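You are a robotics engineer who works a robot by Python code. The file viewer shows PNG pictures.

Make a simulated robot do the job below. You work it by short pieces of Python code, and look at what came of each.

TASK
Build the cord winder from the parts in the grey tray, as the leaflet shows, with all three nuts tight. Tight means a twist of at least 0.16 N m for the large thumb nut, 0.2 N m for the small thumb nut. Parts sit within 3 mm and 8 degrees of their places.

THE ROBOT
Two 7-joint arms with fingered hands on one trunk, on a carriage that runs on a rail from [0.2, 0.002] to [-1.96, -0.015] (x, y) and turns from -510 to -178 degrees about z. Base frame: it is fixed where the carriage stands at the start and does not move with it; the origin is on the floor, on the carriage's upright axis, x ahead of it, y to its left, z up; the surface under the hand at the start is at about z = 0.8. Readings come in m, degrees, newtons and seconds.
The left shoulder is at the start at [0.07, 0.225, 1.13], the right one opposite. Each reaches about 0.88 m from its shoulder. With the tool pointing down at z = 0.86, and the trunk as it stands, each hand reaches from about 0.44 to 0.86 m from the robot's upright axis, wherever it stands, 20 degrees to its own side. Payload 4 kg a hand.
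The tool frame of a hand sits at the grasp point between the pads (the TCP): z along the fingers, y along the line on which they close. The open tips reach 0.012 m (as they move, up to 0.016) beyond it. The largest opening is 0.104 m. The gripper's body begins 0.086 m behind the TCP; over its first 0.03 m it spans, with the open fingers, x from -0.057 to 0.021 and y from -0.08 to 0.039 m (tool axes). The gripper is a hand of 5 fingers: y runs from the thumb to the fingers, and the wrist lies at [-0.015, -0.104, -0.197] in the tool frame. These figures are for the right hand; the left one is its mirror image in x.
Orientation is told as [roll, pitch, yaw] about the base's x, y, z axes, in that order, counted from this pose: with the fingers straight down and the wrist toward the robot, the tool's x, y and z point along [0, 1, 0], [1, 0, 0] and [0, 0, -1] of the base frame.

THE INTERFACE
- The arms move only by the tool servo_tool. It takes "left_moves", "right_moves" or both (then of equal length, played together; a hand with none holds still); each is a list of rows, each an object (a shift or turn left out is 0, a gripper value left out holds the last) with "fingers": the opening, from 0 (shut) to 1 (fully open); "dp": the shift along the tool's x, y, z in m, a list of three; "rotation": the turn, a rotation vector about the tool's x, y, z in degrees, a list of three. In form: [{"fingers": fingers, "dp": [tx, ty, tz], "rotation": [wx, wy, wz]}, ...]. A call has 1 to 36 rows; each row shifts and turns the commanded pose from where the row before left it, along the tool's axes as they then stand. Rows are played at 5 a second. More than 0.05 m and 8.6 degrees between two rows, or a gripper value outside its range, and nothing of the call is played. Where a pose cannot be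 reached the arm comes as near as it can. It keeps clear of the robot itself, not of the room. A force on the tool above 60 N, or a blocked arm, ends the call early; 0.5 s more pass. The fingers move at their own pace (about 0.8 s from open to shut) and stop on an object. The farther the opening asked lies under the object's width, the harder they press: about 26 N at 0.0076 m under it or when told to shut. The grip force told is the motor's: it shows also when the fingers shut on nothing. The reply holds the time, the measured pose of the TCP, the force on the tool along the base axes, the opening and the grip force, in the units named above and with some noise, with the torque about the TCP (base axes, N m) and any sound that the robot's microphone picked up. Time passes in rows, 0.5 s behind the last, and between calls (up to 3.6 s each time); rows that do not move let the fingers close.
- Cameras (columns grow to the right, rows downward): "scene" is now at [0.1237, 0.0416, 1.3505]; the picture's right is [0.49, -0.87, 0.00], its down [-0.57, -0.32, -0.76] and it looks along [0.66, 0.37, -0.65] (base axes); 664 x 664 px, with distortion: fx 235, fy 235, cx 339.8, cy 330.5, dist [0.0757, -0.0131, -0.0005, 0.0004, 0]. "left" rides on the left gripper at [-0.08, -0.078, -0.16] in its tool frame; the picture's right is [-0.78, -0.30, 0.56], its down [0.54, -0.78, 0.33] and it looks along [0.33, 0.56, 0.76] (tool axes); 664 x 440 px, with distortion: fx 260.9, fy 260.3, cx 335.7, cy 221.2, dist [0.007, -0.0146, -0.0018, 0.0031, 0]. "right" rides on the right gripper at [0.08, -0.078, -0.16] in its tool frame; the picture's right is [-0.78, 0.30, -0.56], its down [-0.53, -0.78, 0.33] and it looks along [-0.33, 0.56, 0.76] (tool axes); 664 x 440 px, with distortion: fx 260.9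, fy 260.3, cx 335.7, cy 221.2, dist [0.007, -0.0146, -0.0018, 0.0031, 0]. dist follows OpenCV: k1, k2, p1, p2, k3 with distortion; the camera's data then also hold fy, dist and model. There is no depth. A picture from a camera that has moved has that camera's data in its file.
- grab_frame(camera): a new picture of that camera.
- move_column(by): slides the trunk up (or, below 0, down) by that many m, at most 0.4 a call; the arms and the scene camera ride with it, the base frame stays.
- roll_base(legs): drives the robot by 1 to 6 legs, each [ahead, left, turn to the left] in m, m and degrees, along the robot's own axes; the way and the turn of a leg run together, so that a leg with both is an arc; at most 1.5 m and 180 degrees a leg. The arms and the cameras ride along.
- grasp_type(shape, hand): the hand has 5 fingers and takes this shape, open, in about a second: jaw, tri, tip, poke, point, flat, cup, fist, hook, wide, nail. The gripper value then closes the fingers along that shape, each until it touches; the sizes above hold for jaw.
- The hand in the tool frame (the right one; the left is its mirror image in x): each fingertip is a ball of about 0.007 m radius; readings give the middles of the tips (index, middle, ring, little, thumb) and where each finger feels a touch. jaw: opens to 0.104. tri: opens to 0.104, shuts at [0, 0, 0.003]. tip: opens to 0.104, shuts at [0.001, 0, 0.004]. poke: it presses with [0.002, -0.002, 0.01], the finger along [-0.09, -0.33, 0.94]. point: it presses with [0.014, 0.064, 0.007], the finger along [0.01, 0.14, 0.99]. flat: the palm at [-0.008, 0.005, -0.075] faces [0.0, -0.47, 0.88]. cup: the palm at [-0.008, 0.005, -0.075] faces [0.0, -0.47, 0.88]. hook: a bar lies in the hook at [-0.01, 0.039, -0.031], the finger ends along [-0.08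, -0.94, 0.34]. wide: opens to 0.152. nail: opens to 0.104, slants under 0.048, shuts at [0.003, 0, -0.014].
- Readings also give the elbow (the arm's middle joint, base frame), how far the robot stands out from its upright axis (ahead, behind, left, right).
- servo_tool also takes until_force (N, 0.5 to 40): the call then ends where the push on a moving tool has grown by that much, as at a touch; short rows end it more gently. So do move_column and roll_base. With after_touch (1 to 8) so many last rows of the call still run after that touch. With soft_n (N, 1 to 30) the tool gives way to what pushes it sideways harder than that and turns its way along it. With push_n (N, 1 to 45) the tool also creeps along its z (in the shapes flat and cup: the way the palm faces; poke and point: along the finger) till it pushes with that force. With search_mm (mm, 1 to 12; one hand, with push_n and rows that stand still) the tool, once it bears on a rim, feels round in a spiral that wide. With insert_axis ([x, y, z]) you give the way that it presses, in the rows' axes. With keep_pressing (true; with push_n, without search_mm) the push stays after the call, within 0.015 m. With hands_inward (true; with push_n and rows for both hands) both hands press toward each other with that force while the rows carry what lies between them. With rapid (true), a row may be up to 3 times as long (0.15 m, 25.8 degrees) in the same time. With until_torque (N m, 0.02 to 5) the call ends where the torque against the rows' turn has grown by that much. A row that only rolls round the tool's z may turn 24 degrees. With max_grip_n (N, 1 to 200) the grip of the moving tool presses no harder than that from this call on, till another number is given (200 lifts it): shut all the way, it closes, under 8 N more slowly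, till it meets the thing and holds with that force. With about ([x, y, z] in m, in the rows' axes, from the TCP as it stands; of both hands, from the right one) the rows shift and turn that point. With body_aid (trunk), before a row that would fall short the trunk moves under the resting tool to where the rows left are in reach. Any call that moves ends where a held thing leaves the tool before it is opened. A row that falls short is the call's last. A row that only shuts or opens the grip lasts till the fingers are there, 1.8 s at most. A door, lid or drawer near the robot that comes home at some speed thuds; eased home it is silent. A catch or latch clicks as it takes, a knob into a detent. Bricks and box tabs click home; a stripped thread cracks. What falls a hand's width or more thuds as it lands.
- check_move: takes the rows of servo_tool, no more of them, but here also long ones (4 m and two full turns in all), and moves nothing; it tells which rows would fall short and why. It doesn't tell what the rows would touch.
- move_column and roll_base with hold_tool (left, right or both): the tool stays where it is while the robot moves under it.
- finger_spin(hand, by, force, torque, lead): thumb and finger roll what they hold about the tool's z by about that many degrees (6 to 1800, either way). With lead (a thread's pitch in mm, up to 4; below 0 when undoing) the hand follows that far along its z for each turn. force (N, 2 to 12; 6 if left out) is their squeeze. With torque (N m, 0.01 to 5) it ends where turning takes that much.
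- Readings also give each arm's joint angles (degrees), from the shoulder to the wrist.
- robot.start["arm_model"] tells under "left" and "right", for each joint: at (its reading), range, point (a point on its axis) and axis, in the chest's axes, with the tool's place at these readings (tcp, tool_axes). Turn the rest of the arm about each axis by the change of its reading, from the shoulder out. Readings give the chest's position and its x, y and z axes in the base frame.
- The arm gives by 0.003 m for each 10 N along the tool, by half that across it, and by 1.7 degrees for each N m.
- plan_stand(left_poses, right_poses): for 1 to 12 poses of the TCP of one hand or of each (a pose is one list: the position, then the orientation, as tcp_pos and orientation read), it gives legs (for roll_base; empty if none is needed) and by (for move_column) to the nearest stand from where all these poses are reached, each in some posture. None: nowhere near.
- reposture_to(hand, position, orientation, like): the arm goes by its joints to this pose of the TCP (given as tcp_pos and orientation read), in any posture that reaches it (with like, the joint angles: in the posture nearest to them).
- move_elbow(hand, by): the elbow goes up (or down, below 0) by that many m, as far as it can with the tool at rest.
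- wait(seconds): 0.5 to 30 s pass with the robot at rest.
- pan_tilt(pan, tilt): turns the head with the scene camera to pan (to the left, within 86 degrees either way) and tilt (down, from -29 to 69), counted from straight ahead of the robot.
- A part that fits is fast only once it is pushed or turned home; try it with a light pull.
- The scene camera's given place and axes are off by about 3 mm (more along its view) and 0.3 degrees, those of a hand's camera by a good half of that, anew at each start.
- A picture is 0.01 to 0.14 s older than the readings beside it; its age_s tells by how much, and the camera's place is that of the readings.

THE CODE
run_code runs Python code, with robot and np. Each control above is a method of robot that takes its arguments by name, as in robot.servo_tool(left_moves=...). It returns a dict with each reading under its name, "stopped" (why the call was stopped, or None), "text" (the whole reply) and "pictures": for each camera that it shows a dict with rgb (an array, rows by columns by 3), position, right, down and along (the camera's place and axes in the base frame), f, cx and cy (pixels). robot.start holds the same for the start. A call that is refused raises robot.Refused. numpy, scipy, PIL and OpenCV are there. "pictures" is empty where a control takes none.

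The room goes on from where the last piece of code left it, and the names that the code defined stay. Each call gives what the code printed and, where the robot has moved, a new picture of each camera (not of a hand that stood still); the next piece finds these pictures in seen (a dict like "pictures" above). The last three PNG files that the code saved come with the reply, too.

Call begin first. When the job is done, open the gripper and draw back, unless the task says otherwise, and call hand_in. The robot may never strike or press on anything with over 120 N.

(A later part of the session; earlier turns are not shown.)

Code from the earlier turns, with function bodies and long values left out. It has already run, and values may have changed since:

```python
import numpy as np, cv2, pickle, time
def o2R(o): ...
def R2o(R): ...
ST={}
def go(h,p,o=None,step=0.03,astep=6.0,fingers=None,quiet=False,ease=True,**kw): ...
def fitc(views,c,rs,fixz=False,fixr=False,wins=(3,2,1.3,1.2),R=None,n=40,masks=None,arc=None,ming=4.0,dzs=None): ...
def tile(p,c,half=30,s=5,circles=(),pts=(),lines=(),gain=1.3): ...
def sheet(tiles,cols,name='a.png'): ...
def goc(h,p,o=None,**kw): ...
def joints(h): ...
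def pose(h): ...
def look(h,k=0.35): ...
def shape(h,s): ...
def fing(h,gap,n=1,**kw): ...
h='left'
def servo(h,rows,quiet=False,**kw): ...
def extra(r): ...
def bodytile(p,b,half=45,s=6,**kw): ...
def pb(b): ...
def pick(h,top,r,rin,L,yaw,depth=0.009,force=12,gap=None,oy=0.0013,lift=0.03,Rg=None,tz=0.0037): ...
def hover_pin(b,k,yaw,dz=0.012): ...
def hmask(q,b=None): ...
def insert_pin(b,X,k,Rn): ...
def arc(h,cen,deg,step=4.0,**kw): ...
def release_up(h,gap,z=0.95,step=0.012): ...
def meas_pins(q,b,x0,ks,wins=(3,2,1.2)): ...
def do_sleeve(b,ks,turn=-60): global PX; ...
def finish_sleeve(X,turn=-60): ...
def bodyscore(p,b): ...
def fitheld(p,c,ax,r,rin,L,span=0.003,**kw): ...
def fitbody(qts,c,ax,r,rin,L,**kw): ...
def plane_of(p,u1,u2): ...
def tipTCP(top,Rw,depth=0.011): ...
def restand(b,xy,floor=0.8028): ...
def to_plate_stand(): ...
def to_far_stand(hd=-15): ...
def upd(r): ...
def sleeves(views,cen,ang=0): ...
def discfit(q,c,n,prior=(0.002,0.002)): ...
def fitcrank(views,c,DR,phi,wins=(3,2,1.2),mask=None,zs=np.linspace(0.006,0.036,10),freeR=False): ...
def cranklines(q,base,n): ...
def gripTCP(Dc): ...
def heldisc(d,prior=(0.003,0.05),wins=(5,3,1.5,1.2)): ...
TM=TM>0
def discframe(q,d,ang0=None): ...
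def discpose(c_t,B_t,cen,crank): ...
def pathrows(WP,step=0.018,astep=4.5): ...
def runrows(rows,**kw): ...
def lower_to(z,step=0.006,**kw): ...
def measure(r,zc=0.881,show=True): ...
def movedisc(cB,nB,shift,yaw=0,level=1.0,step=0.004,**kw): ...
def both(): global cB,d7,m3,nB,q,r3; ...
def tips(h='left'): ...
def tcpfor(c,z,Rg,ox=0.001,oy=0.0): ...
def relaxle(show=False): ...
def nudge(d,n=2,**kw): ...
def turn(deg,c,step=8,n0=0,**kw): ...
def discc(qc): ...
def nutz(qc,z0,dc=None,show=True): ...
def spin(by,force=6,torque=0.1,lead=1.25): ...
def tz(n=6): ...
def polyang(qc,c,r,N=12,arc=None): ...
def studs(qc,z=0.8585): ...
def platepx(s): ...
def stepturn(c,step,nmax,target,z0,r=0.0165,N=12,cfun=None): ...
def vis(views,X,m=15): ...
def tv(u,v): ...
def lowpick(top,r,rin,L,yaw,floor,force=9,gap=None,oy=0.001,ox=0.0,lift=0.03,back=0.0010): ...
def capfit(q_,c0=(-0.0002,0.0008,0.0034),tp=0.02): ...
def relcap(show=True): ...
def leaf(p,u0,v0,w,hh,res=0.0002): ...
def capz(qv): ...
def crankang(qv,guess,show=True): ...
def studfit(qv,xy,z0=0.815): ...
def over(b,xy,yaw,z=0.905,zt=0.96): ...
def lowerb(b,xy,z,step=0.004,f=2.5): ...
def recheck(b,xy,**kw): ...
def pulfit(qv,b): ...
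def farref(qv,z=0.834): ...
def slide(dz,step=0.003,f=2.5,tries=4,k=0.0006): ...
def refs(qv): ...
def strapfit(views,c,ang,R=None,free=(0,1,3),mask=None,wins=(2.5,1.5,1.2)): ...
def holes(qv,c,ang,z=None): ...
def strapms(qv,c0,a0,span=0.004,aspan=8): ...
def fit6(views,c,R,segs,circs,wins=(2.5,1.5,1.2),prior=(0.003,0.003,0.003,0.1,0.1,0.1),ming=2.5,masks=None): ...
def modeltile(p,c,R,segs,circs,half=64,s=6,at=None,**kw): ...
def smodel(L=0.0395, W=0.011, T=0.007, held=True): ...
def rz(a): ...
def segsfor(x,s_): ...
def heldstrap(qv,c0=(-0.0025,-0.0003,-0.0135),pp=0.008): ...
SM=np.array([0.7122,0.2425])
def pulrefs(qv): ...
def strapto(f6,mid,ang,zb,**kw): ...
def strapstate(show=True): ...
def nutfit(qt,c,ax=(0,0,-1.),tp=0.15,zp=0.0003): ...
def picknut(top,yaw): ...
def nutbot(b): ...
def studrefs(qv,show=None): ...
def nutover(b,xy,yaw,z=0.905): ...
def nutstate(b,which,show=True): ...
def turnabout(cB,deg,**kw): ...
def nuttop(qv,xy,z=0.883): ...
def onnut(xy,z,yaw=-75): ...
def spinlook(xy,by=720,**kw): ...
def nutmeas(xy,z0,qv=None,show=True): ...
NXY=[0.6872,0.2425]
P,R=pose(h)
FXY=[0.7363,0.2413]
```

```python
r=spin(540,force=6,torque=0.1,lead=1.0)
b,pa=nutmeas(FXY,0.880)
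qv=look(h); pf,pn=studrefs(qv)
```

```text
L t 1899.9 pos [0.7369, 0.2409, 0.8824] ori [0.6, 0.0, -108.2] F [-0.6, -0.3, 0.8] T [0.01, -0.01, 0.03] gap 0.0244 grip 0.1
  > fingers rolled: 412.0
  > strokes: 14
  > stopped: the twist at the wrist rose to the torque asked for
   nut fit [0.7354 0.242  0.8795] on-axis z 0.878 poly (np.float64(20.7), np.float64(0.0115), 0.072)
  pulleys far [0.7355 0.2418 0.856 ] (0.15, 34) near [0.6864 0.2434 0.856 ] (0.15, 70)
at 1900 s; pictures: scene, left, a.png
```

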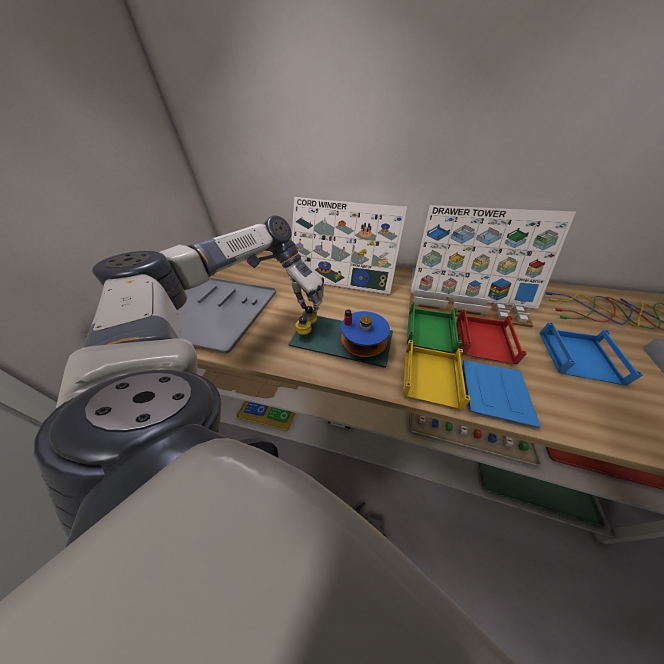

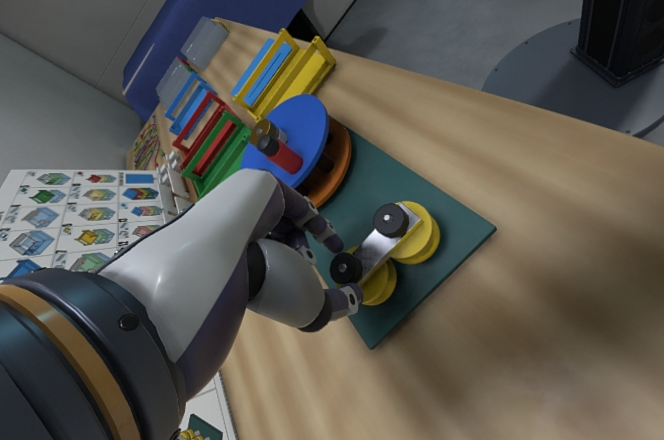

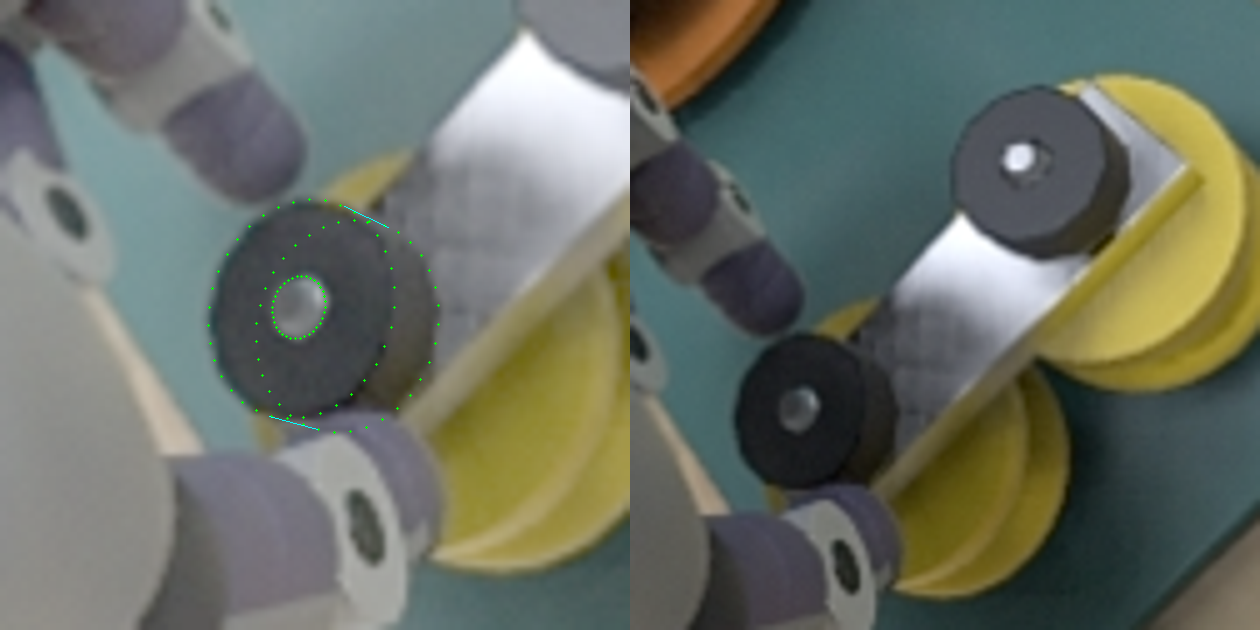

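```python
fing(h,0.036,2,quiet=True)
FXY=[0.7356,0.2418]
P,R=pose(h); goc(h,[FXY[0],FXY[1],0.884],o2R([0,0,-65]),step=0.005,astep=5,quiet=True)
onnut(FXY,0.8798,yaw=-65)
b,pa=nutmeas(FXY,0.879,show=False)
qv=look(h); pf,pn=studrefs(qv); print(discc(qv) if False else '')
r=spin(40,force=12,torque=0.26,lead=None)
b,pa=nutmeas(FXY,0.879)
qv=look(h); pf,pn=studrefs(qv)
```

```text
L t 1908.9 pos [0.7359, 0.2407, 0.879] ori [-0.3, 0.2, -64.7] F [-0.5, 0.1, -0.5] T [0.0, -0.01, -0.06] gap 0.0316 grip 0.0
   nut fit [0.7372 0.2412 0.8788] on-axis z 0.8812 poly (np.float64(21.0), np.float64(0.0116), 0.093)
  pulleys far [0.7367 0.2413 0.856 ] (0.11, 20) near [0.6877 0.2431 0.856 ] (0.19, 81)

L t 1954.3 pos [0.7295, 0.2295, 0.8803] ori [-0.8, -0.3, -44.9] F [1.2, 0.4, 0.0] T [0.01, -0.01, -0.01] gap 0.0401 grip 0.0
  > fingers rolled: 23.0
  > strokes: 2
  > stopped: it turns too hard, or the strokes slip, at about 0.06 N m
   nut fit [0.7401 0.2417 0.8721] on-axis z 0.8781 poly (np.float64(5.0), np.float64(0.0115), 0.539)
  pulleys far [0.7367 0.2421 0.856 ] (0.12, 14) near [0.6892 0.2441 0.856 ] (0.16, 57)
at 1954 s; pictures: scene, left, a.png
```

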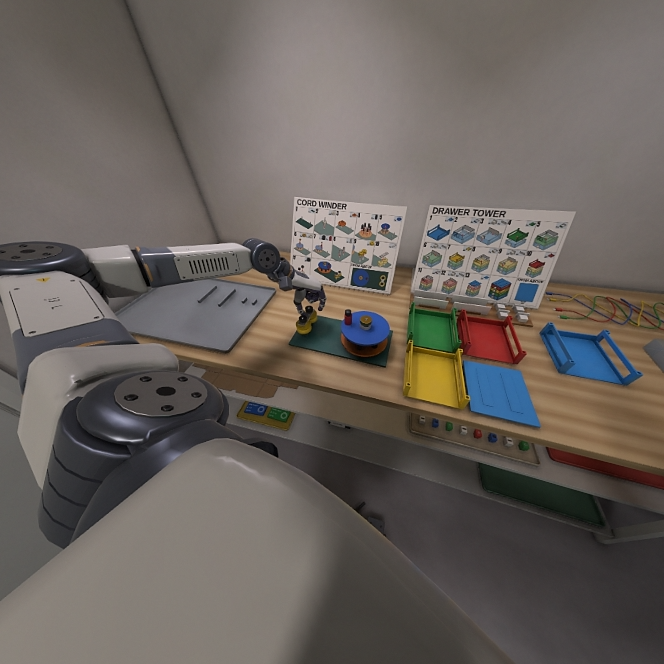

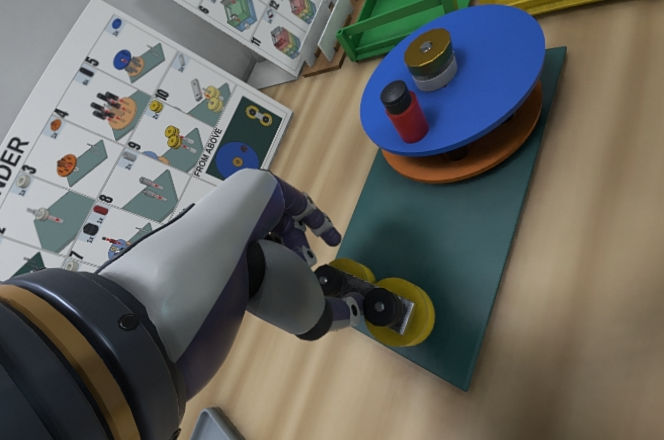

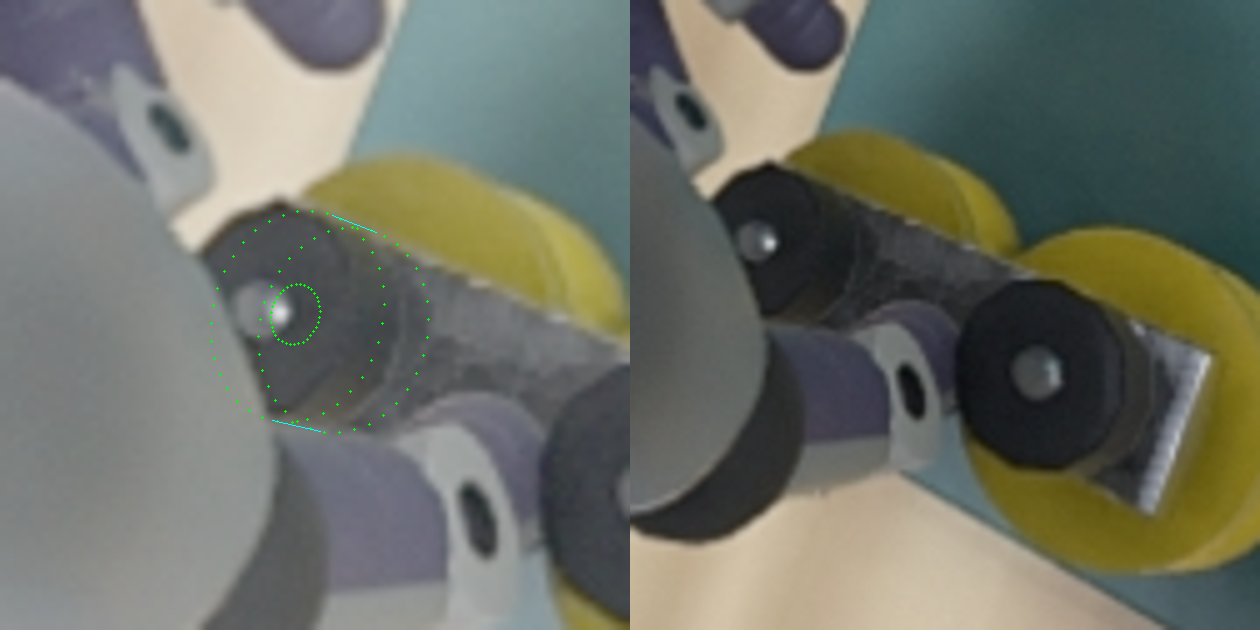

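```python
P,R=pose(h); go(h,P+[0,0,0.02],R,step=0.005,quiet=True,until_force=4); go(h,[P[0],P[1],0.945],R,step=0.012)
goc(h,[0.7366,0.235,0.95],o2R([0,0,-75]),step=0.012)
shape(h,'tri'); fing(h,0.036,3,max_grip_n=200)
goc(h,[0.7376,0.2418,0.906],o2R([0,0,-75]),step=0.012)
b,pa=nutmeas([0.7376,0.2418],0.879)
qv=look(h); pf,pn=studrefs(qv)
```

```text
L t 1957.9 pos [0.7283, 0.2294, 0.9453] ori [-0.5, 0.1, -45.1] F [-0.3, -0.5, 0.4] T [0.02, 0.02, 0.01] gap 0.0399 grip 0.1
L t 1960.1 pos [0.7348, 0.2343, 0.9504] ori [0.0, 0.1, -75.2] F [-0.1, 0.3, -0.4] T [-0.01, 0.03, -0.01] gap 0.0399 grip 0.1
L t 1963.2 pos [0.7348, 0.2345, 0.9504] ori [0.0, 0.2, -75.1] F [0.1, -0.5, 0.2] T [0.01, -0.02, -0.03] gap 0.036 grip 0.1
L t 1964.9 pos [0.7365, 0.2426, 0.9071] ori [0.0, 0.2, -75.1] F [-0.7, -0.2, -0.2] T [-0.02, 0.0, 0.02] gap 0.036 grip 0.1
   nut fit [0.7387 0.2421 0.8789] on-axis z 0.8801 poly (np.float64(14.1), np.float64(0.0116), 0.099)
  pulleys far [0.7384 0.2422 0.856 ] (0.11, 41) near [0.6898 0.2442 0.856 ] (0.09, 79)
at 1965 s; pictures: scene, left, a.png
```

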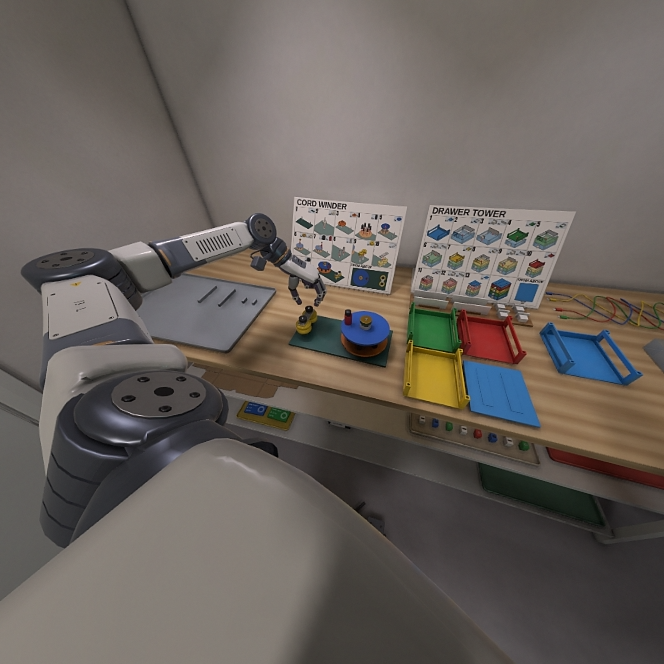

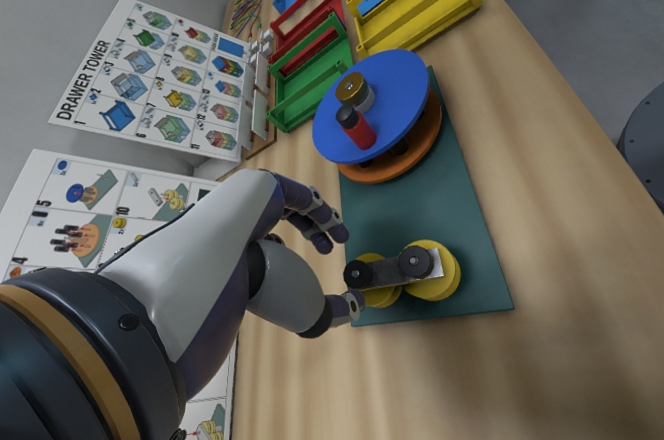

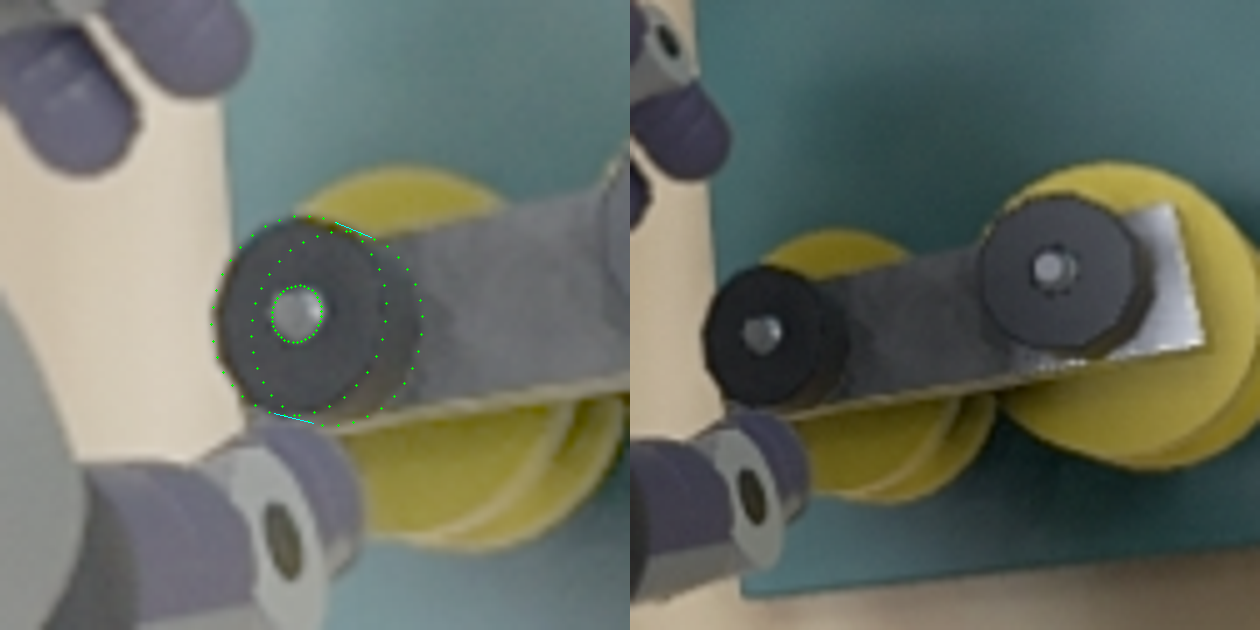

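```python
FXY=b['c'][:2].copy()
Rg=o2R([0,0,-60]); ct=np.array([-0.0007,0.0024,0])
tgt=np.r_[FXY,0.8797]-Rg@ct
goc(h,tgt+[0,0,0.012],Rg,step=0.006,astep=5,quiet=True)
go(h,tgt,Rg,step=0.004,until_force=2.5)
qv=look(h); bt=nutfit(qv['tool'],ct,(0,0,-1.),tp=0.01,zp=0.001); pb(bt)
T0,sd,F0=tz(6); print('free',T0.round(3),F0.round(2))
sheet([bodytile(qv['tool'],bt,45,7,gain=2.0),tile(qv,np.r_[SM,0.865],63,5)],2)
```

```text
L t 1968.0 pos [0.7382, 0.2449, 0.88] ori [0.1, 0.3, -60.2] F [-0.8, -0.7, -0.1] T [-0.03, -0.02, 0.0] gap 0.036 grip 0.1
  top [-2.15  2.31  0.13] bot [-2.08  2.28  9.43] tilt [-0.42  0.17] 0.22
free [-0.005 -0.005 -0.005] [-0.1   0.09  0.1 ]
at 1971 s; pictures: scene, left, a.png
```

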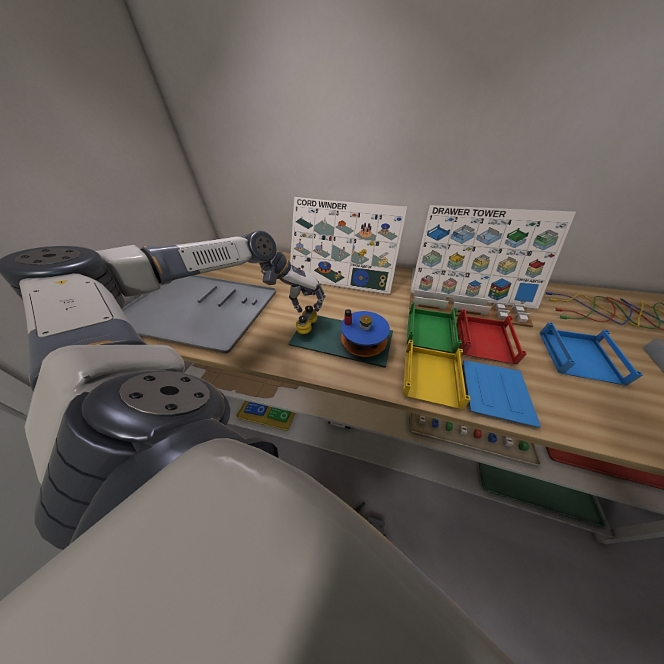

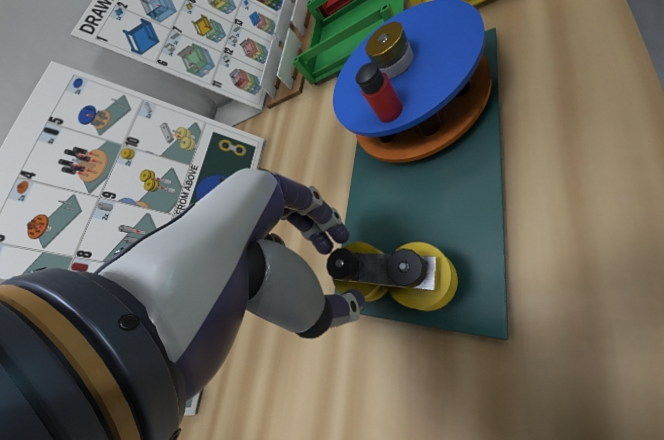

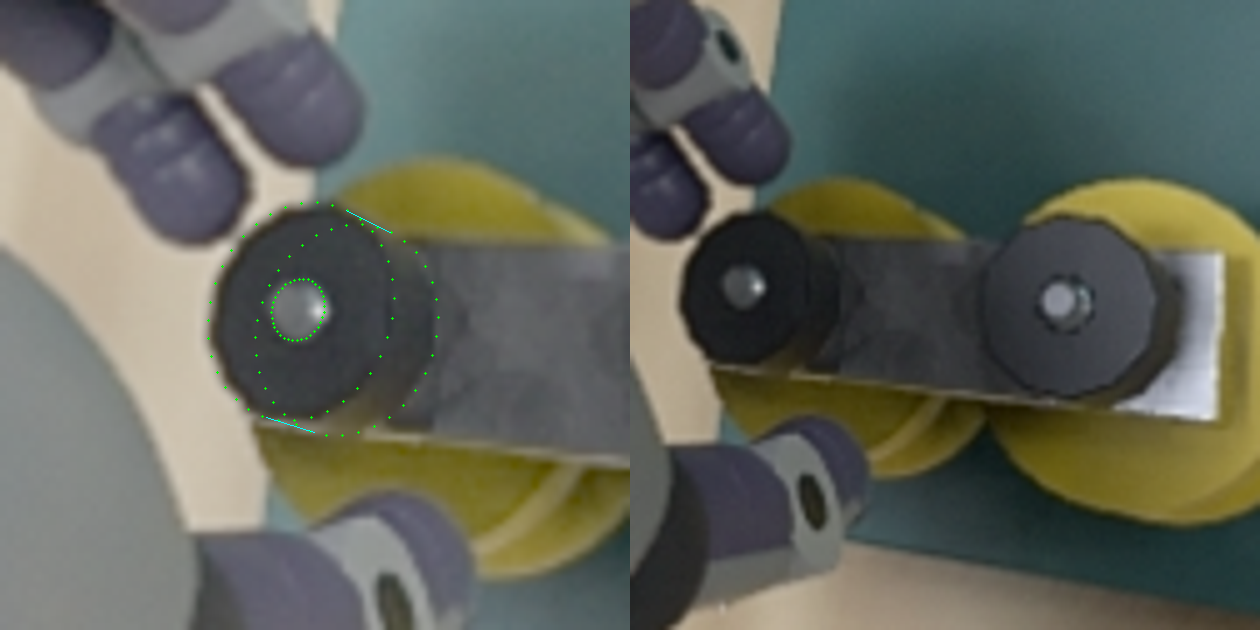

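```python
def centre_tri(ct=(-0.0002,0.0024)):
    for i in range(3):
        qv=look(h); bt=nutfit(qv['tool'],np.r_[ct,0.0003],(0,0,-1.),tp=0.01,zp=0.0005); pb(bt)
        d=bt['c'][:2]-np.array(ct)
        if np.hypot(*d)<0.0006: break
        P,R=pose(h)
        go(h,P+R@np.r_[d,0]+[0,0,0.003],R,step=0.003,quiet=True); go(h,P+R@np.r_[d,0],R,step=0.003,quiet=True)
        robot.wait(seconds=0.5)
    return bt
bt=centre_tri()
fing(h,0.0,6,max_grip_n=6)
T,sd,F=tz(4); print('6N',T.round(3),F.round(2),ST['left_touch'],ST['left_finger_force'])
qv=look(h); bt=nutfit(qv['tool'],bt['c'],(0,0,-1.),tp=0.01,zp=0.001); pb(bt)
sheet([bodytile(qv['tool'],bt,45,7,gain=2.0),tile(qv,np.r_[SM,0.865],63,5)],2)
```

```text
top [-1.96  2.46  0.33] bot [-1.91  2.47  9.63] tilt [-0.29 -0.04] 0.17
  top [0.46 2.27 0.32] bot [0.5  2.34 9.62] tilt [-0.28 -0.44] 0.19
  top [-0.26  3.13  0.31] bot [-0.15  3.1   9.61] tilt [-0.63  0.18] 0.19
L t 1981.3 pos [0.7383, 0.2424, 0.8809] ori [0.1, 0.2, -60.2] F [1.3, -0.3, 1.5] T [0.01, -0.04, 0.02] gap 0.0147 grip 5.6
6N [-0.025 -0.02   0.03 ] [ 1.35 -0.12  0.85] [[-0.0052, 0.011, 0.0036], [0.0064, 0.0112, 0.0041], None, None, [0.0008, -0.0094, 0.0032]] 6.2
  top [-1.26  1.35  0.34] bot [-1.33  1.45  9.64] tilt [ 0.43 -0.63] 0.21
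at 1983 s; pictures: scene, left, a.png
```

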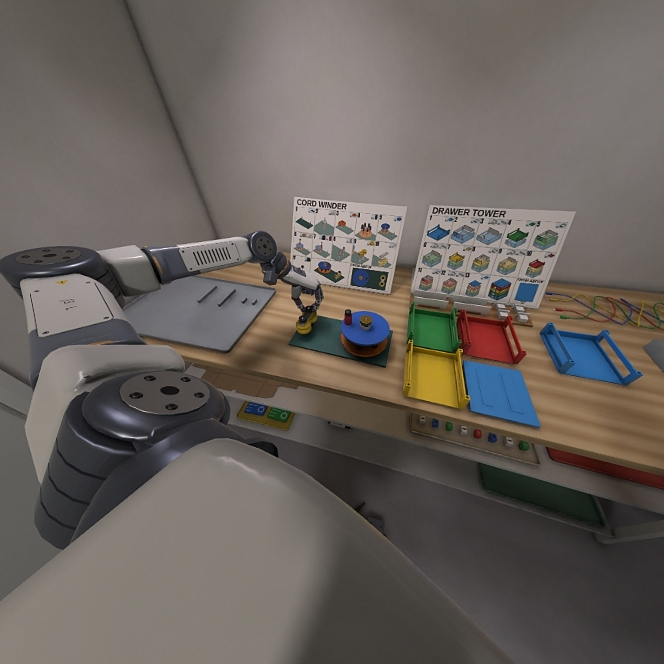

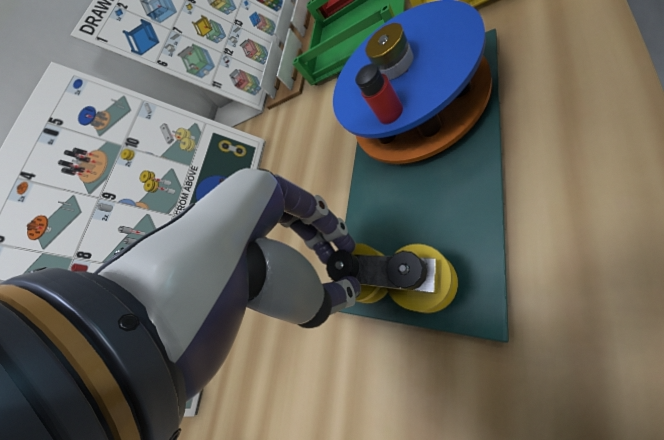

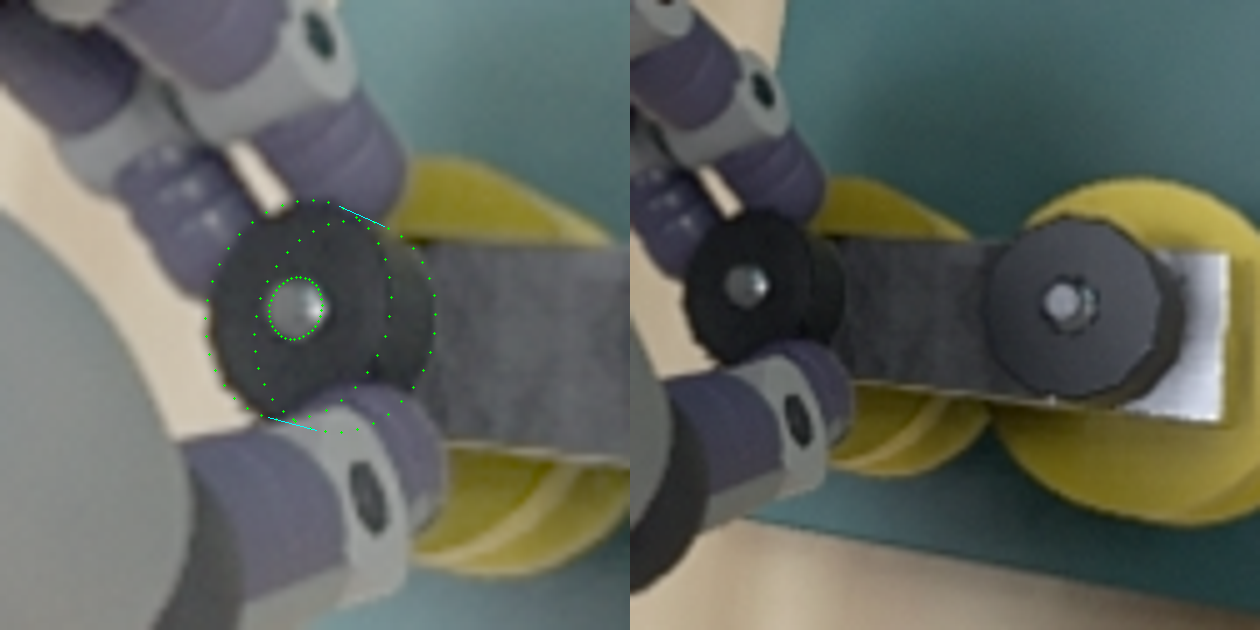

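```python
def touchc():
    t=np.array([x for x in ST['left_touch'] if x is not None])
    if len(t)<3: return None
    A=np.c_[2*t[:,:2],np.ones(len(t))]; s=np.linalg.lstsq(A,(t[:,:2]**2).sum(1),rcond=None)[0]
    return np.r_[s[:2],t[:,2].mean()],np.sqrt(s[2]+s[0]**2+s[1]**2)
def report(tag,n=4):
    T,sd,F=tz(n); qv=look(h); P,R=qv['tcp'],qv['Rt']
    tc=touchc(); c=tc[0] if tc else np.array([0,0.0016,0.0035])
    Tn=T+np.cross(-(R@c),F)   # torque about the nut's axis
    b=nutfit(qv['tool'],np.r_[c[:2]+[-0.0015,0],0.0004],(0,0,-1.),tp=0.01,zp=0.0005)
    cB=P+R@b['c']; pa=polyang(qv,cB,0.0116)
    print(tag,'yaw',round(R2o(R)[2],1),'z',P[2].round(4),'Tz',Tn[2].round(3),'F',F.round(1),'grip',ST['left_finger_force'],'nut',cB[:2],'poly',float(pa[0]),pa[2],'tc',None if tc is None else (c*1000).round(1))
    return Tn[2],c,qv,b
fing(h,0.0,3,max_grip_n=14,quiet=True); report('14N')
fing(h,0.0,3,max_grip_n=24,quiet=True); report('24N')
servo(h,[{}]*6,push_n=7,quiet=True); t,c,qv,b=report('push')
for i in range(2):
    r=servo(h,[{'rotation':[0,0,2.0]}]*3,about=[float(x) for x in c],quiet=True); extra(r)
    t,c,qv,b=report(i)
    if t>0.2: break
sheet([bodytile(qv['tool'],b,45,7,gain=2.0),tile(qv,np.r_[SM,0.865],63,5)],2)
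```

```text
14N yaw -60.1 z 0.8798 Tz 0.007 F [ 0.9 -0.3  0.1] grip 14.4 nut [0.7377 0.2412] poly 17.3 0.123 tc [0.8 1.4 3.8]
24N yaw -60.0 z 0.8799 Tz 0.046 F [0.9 1.  0.3] grip 23.8 nut [0.7375 0.2412] poly 17.0 0.124 tc [0.2 1.3 3.3]
push yaw -59.9 z 0.8793 Tz 0.07 F [2.2 1.6 6.7] grip 23.7 nut [0.7385 0.242 ] poly 16.0 0.146 tc [0.7 1.8 3.7]
0 yaw -65.9 z 0.8789 Tz 0.113 F [0.7 1.5 6.3] grip 23.8 nut [0.7383 0.2416] poly 15.9 0.102 tc [0.4 1.3 3.8]
1 yaw -71.8 z 0.8792 Tz 0.143 F [0.2 0.9 6.9] grip 23.6 nut [0.7386 0.2426] poly 11.3 0.117 tc [2.  0.9 3.5]
at 1998 s; pictures: scene, left, a.png
```

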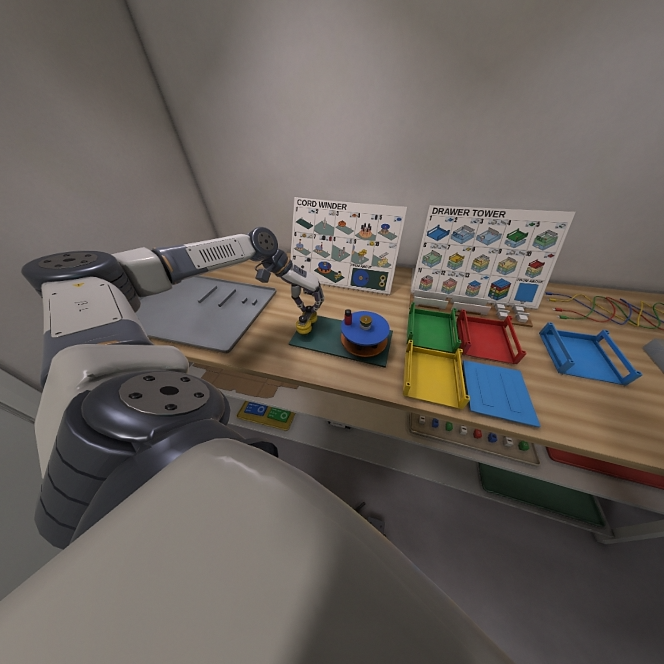

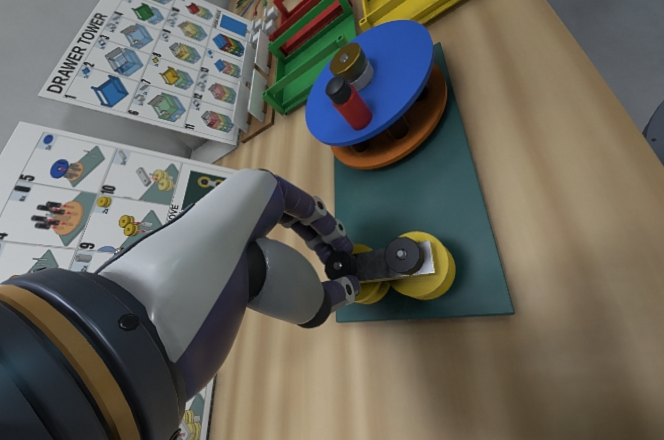

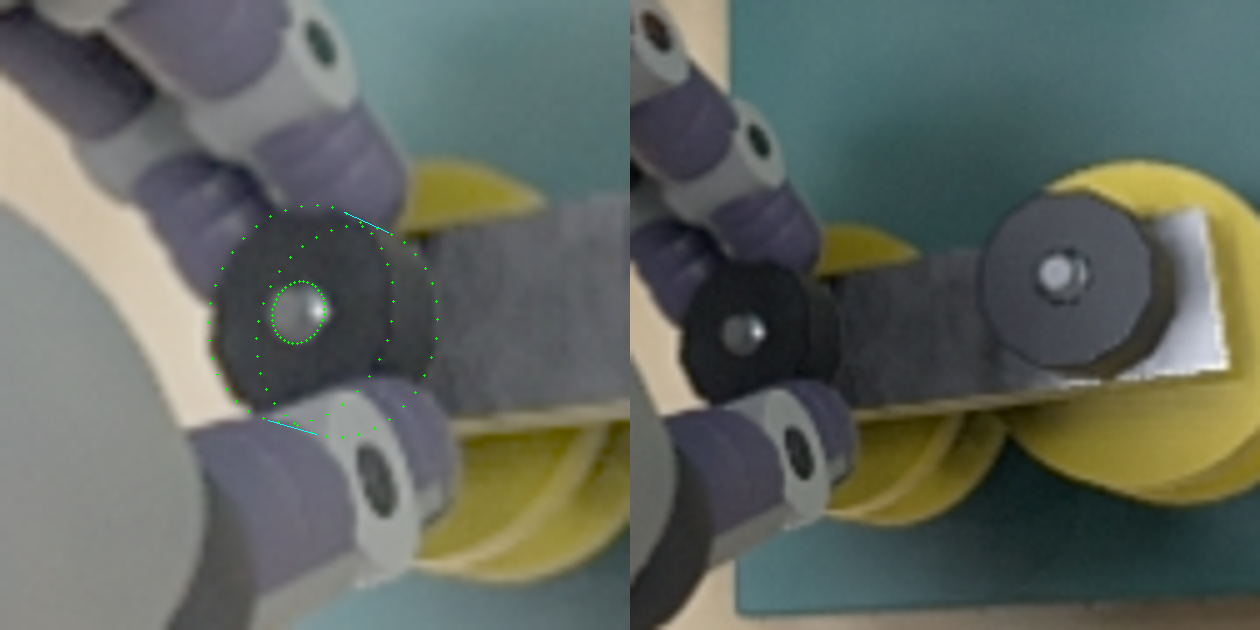

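```python
def steps(n,target,deg=6):
    global c,qv,b,t
    for i in range(n):
        r=servo(h,[{'rotation':[0,0,deg/3]}]*3,about=[0.0003,0.0015,0.0035],quiet=True); extra(r)
        print('   first T',r['left_ft_torque'],end=' ')
        t,c,qv,b=report(i)
        f=fitc([qv],np.r_[0.6898,0.2442,0.856],[0.023],fixz=True,fixr=True,wins=(3,2,1.3),n=90,masks=[TM],ming=5); print('      near pulley',f[0][:2],'disc',discc(qv))
        if t>target: break
    sheet([bodytile(qv['tool'],b,45,7,gain=2.0),tile(qv,np.r_[SM,0.865],63,5)],2)
steps(3,0.22)
```

```text
first T [-0.01, -0.05, 0.22] 0 yaw -77.8 z 0.879 Tz 0.185 F [-0.1  0.3  6.6] grip 23.7 nut [0.7388 0.2423] poly 6.9 0.183 tc [0.5 1.  3.9]
      near pulley [0.6897 0.2447] disc [0.7075 0.0585 0.872 ]
   first T [-0.01, 0.0, 0.2] 1 yaw -83.8 z 0.8792 Tz 0.169 F [-1.4 -0.1  6.5] grip 23.6 nut [0.7385 0.2424] poly 2.4 0.148 tc [2.4 1.4 4. ]
      near pulley [0.6894 0.2449] disc [0.7072 0.0586 0.8718]
   first T [-0.05, -0.04, 0.2] 2 yaw -89.7 z 0.8798 Tz 0.237 F [-0.6 -0.5  6.7] grip 24.0 nut [0.7382 0.2423] poly 27.4 0.178 tc [1.4 1.2 3.5]
      near pulley [0.6892 0.2445] disc [0.7068 0.0585 0.8727]
at 2007 s; pictures: scene, left, a.png
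```

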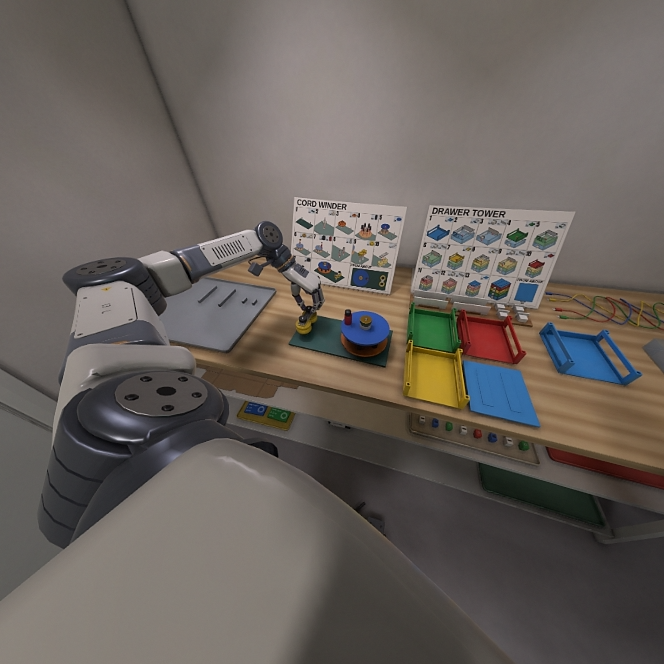

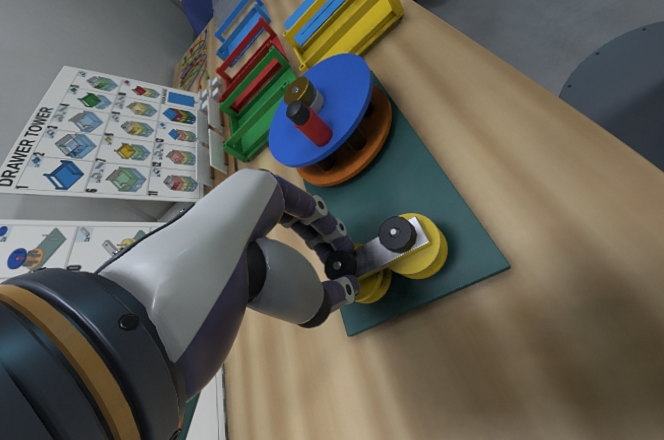

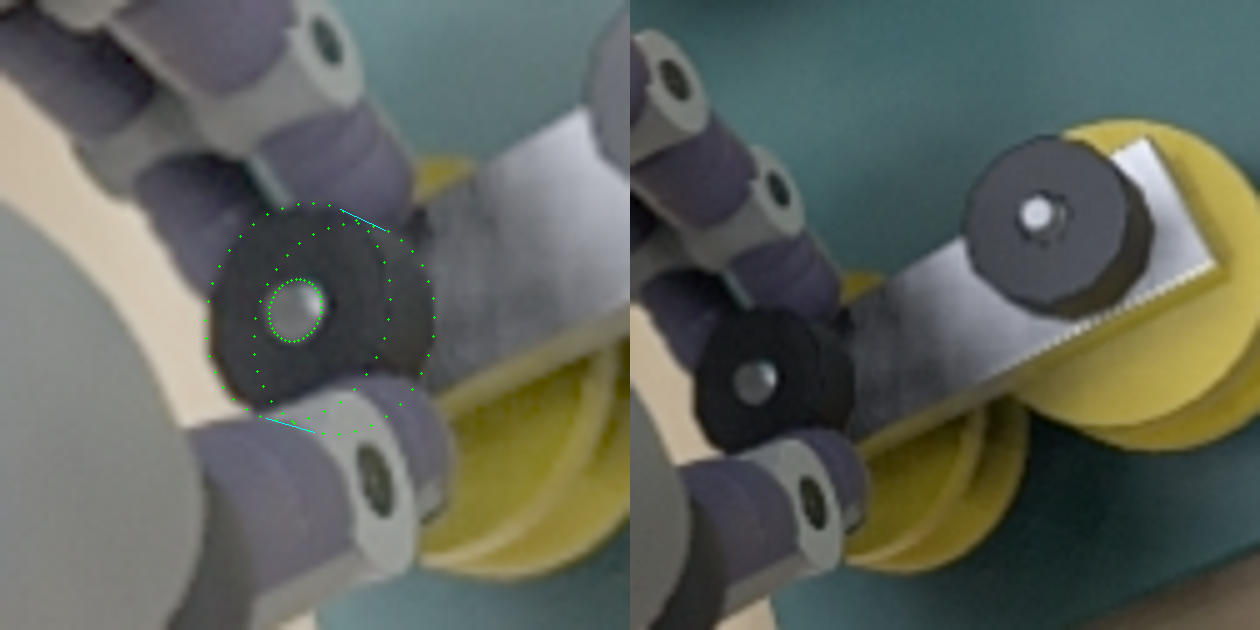

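```python
steps(2,0.275)
T,sd,F=tz(8); print(T.round(3),sd,F.round(1))
```

```text
first T [-0.03, -0.05, 0.22] 0 yaw -95.8 z 0.879 Tz 0.232 F [-1.4  0.5  6.2] grip 24.1 nut [0.7385 0.2419] poly 21.9 0.276 tc [0.8 1.5 4. ]
      near pulley [0.6894 0.2444] disc [0.7074 0.058  0.872 ]
   first T [-0.03, 0.0, 0.24] 1 yaw -101.5 z 0.8791 Tz 0.227 F [-1.3  0.5  4.7] grip 24.0 nut [0.7379 0.242 ] poly 15.8 0.147 tc [-0.1  1.4  4.1]
      near pulley [0.689  0.2447] disc [0.7063 0.0584 0.8722]
[-0.056 -0.011  0.216] 0.013169567191065925 [-1.2  0.8  4.9]
at 2017 s; pictures: scene, left, a.png
```

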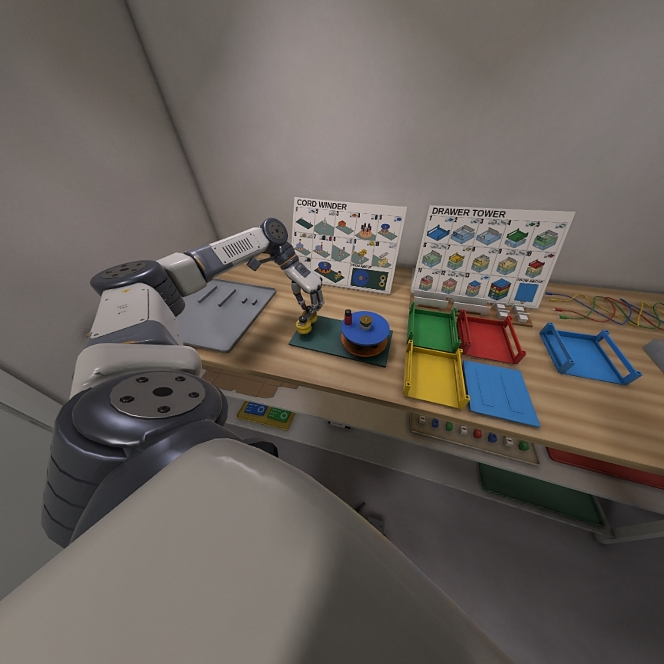

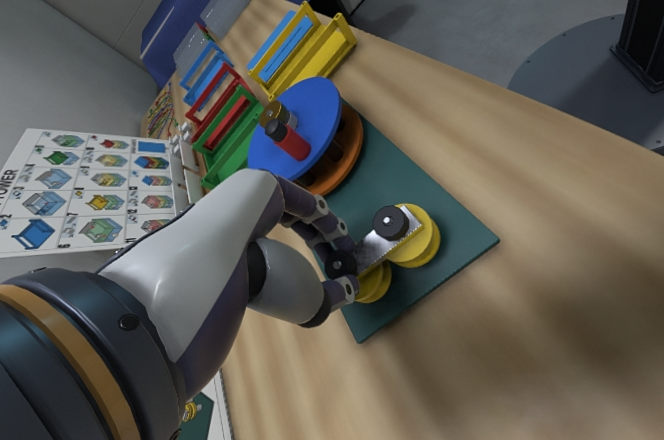

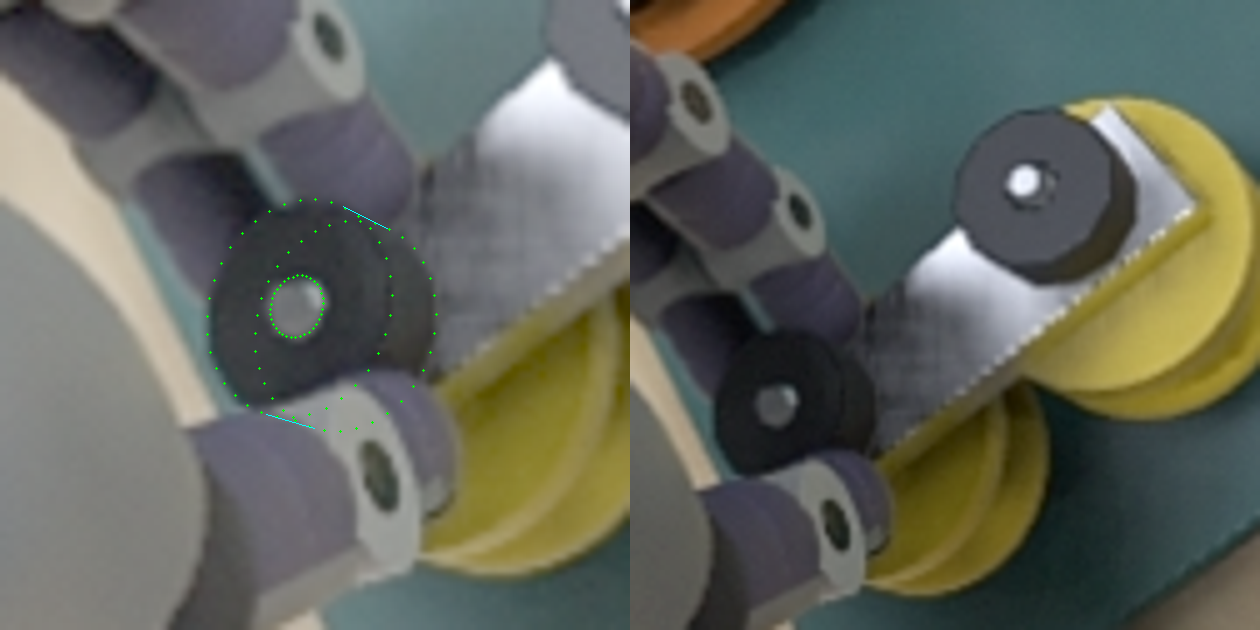

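```python
steps(2,0.27)
T,sd,F=tz(8); print(T.round(3),sd,F.round(1)); joints(h)
```

```text
first T [-0.05, -0.05, 0.23] 0 yaw -107.5 z 0.8793 Tz 0.25 F [-1.5  2.1  6.9] grip 23.9 nut [0.7381 0.2421] poly 7.4 0.189 tc [0.9 1.6 3.4]
      near pulley [0.6893 0.2447] disc [0.7063 0.0591 0.8727]
   first T [-0.08, 0.0, 0.27] 1 yaw -113.5 z 0.8791 Tz 0.223 F [0.8 1.3 7.3] grip 23.7 nut [0.7387 0.2415] poly 3.8 0.188 tc [1.  1.8 4.6]
      near pulley [0.6898 0.2441] disc [0.7074 0.059  0.8726]
[-0.062  0.035  0.221] 0.02027159342528357 [0.  1.2 7.4]
   j [57.1, 70.9, -53.6, 67.1, 115.7, -93.7, -94.3] elbow [0.4822, 0.414, 1.0773] out [0.548, 2.104, 0.655, 1.087]
at 2027 s; pictures: scene, left, a.png
```

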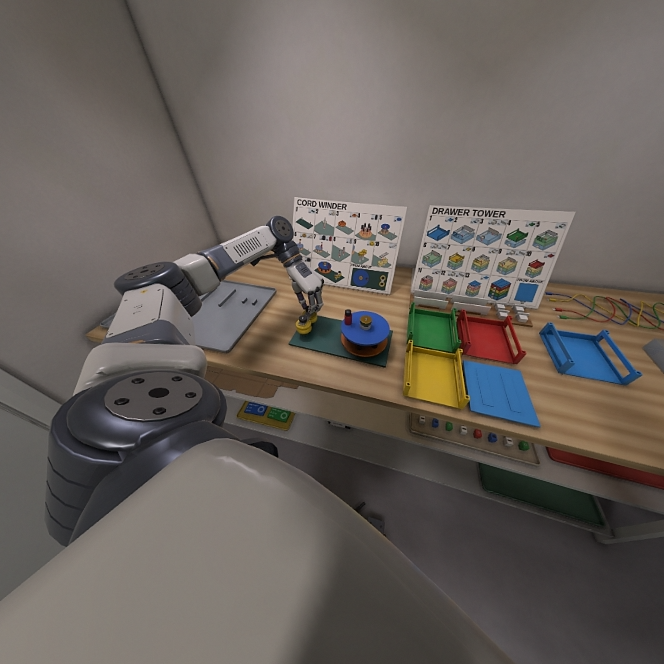

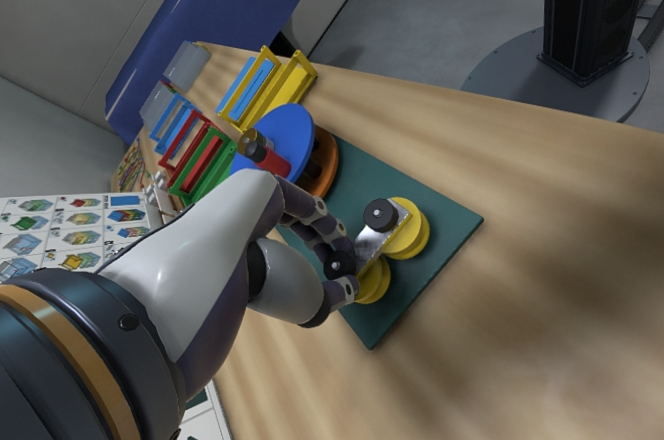

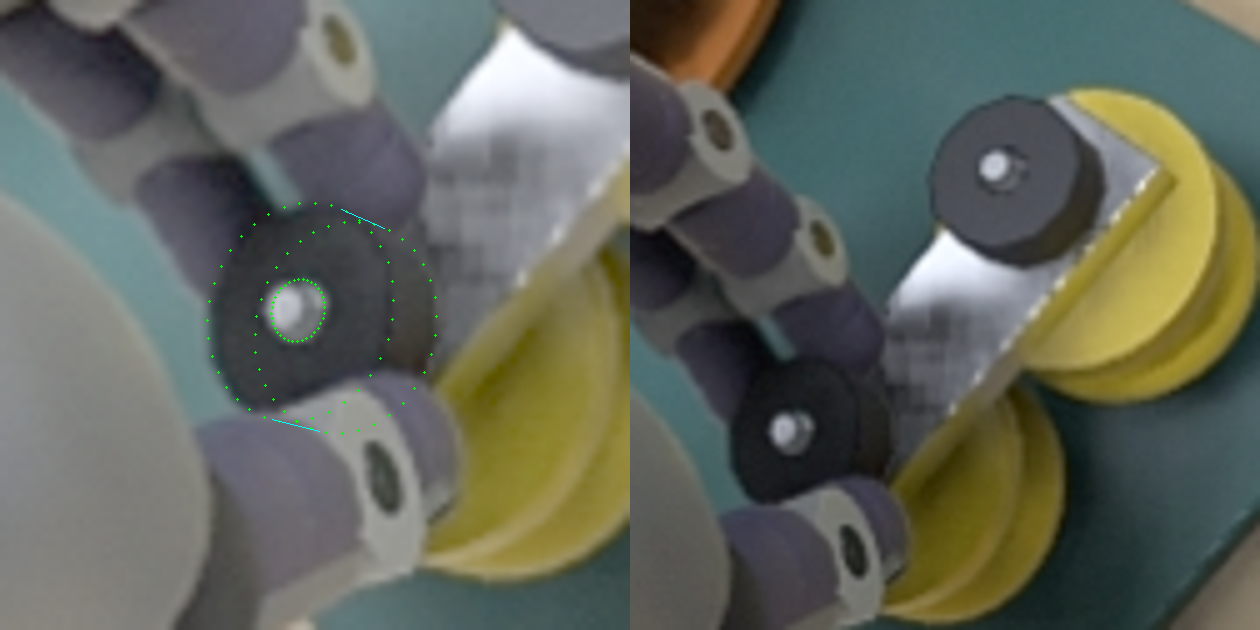

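```python
def letgo():
    servo(h,[{'rotation':[0,0,-2.0],'dp':[0,0,-0.0005]}]*3,about=[0.0003,0.0015,0.0035],quiet=True)
    fing(h,0.0,2,max_grip_n=8,quiet=True)
    fing(h,0.022,2,quiet=True); fing(h,0.036,2)
letgo()
P,R=pose(h)
for k in range(2): b,pa=nutmeas([0.7384,0.2422],0.879,show=False)
goc(h,[0.7384,0.2422,0.893],o2R([0,0,-75]),step=0.005,astep=5)
for k in range(2): b,pa=nutmeas([0.7384,0.2422],0.879)
qv=look(h); bb,pa=nutmeas([0.6896,0.2444],0.879,qv,show=False)
```

```text
L t 2032.2 pos [0.7376, 0.2446, 0.8792] ori [0.1, -0.2, -107.7] F [-0.2, 0.1, 0.1] T [0.04, -0.02, 0.03] gap 0.0349 grip 0.1
   nut fit [0.7395 0.2416 0.8787] on-axis z 0.8801 poly (np.float64(3.8), np.float64(0.0117), 0.106)
   nut fit [0.7394 0.2417 0.8788] on-axis z 0.8801 poly (np.float64(3.7), np.float64(0.0117), 0.108)
L t 2034.5 pos [0.7391, 0.2407, 0.8877] ori [-0.5, 0.2, -75.3] F [-0.1, -0.3, -0.3] T [-0.01, -0.05, 0.04] gap 0.0349 grip 0.1
   nut fit [0.7392 0.2408 0.8788] on-axis z 0.8809 poly (np.float64(3.9), np.float64(0.0116), 0.094)
   nut fit [0.7392 0.2409 0.8788] on-axis z 0.8809 poly (np.float64(3.0), np.float64(0.0116), 0.09)
   nut fit [0.6901 0.2426 0.8795] on-axis z 0.8834 poly (np.float64(7.0), np.float64(0.0114), 0.199)
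at 2035 s; pictures: scene, left, a.png
```

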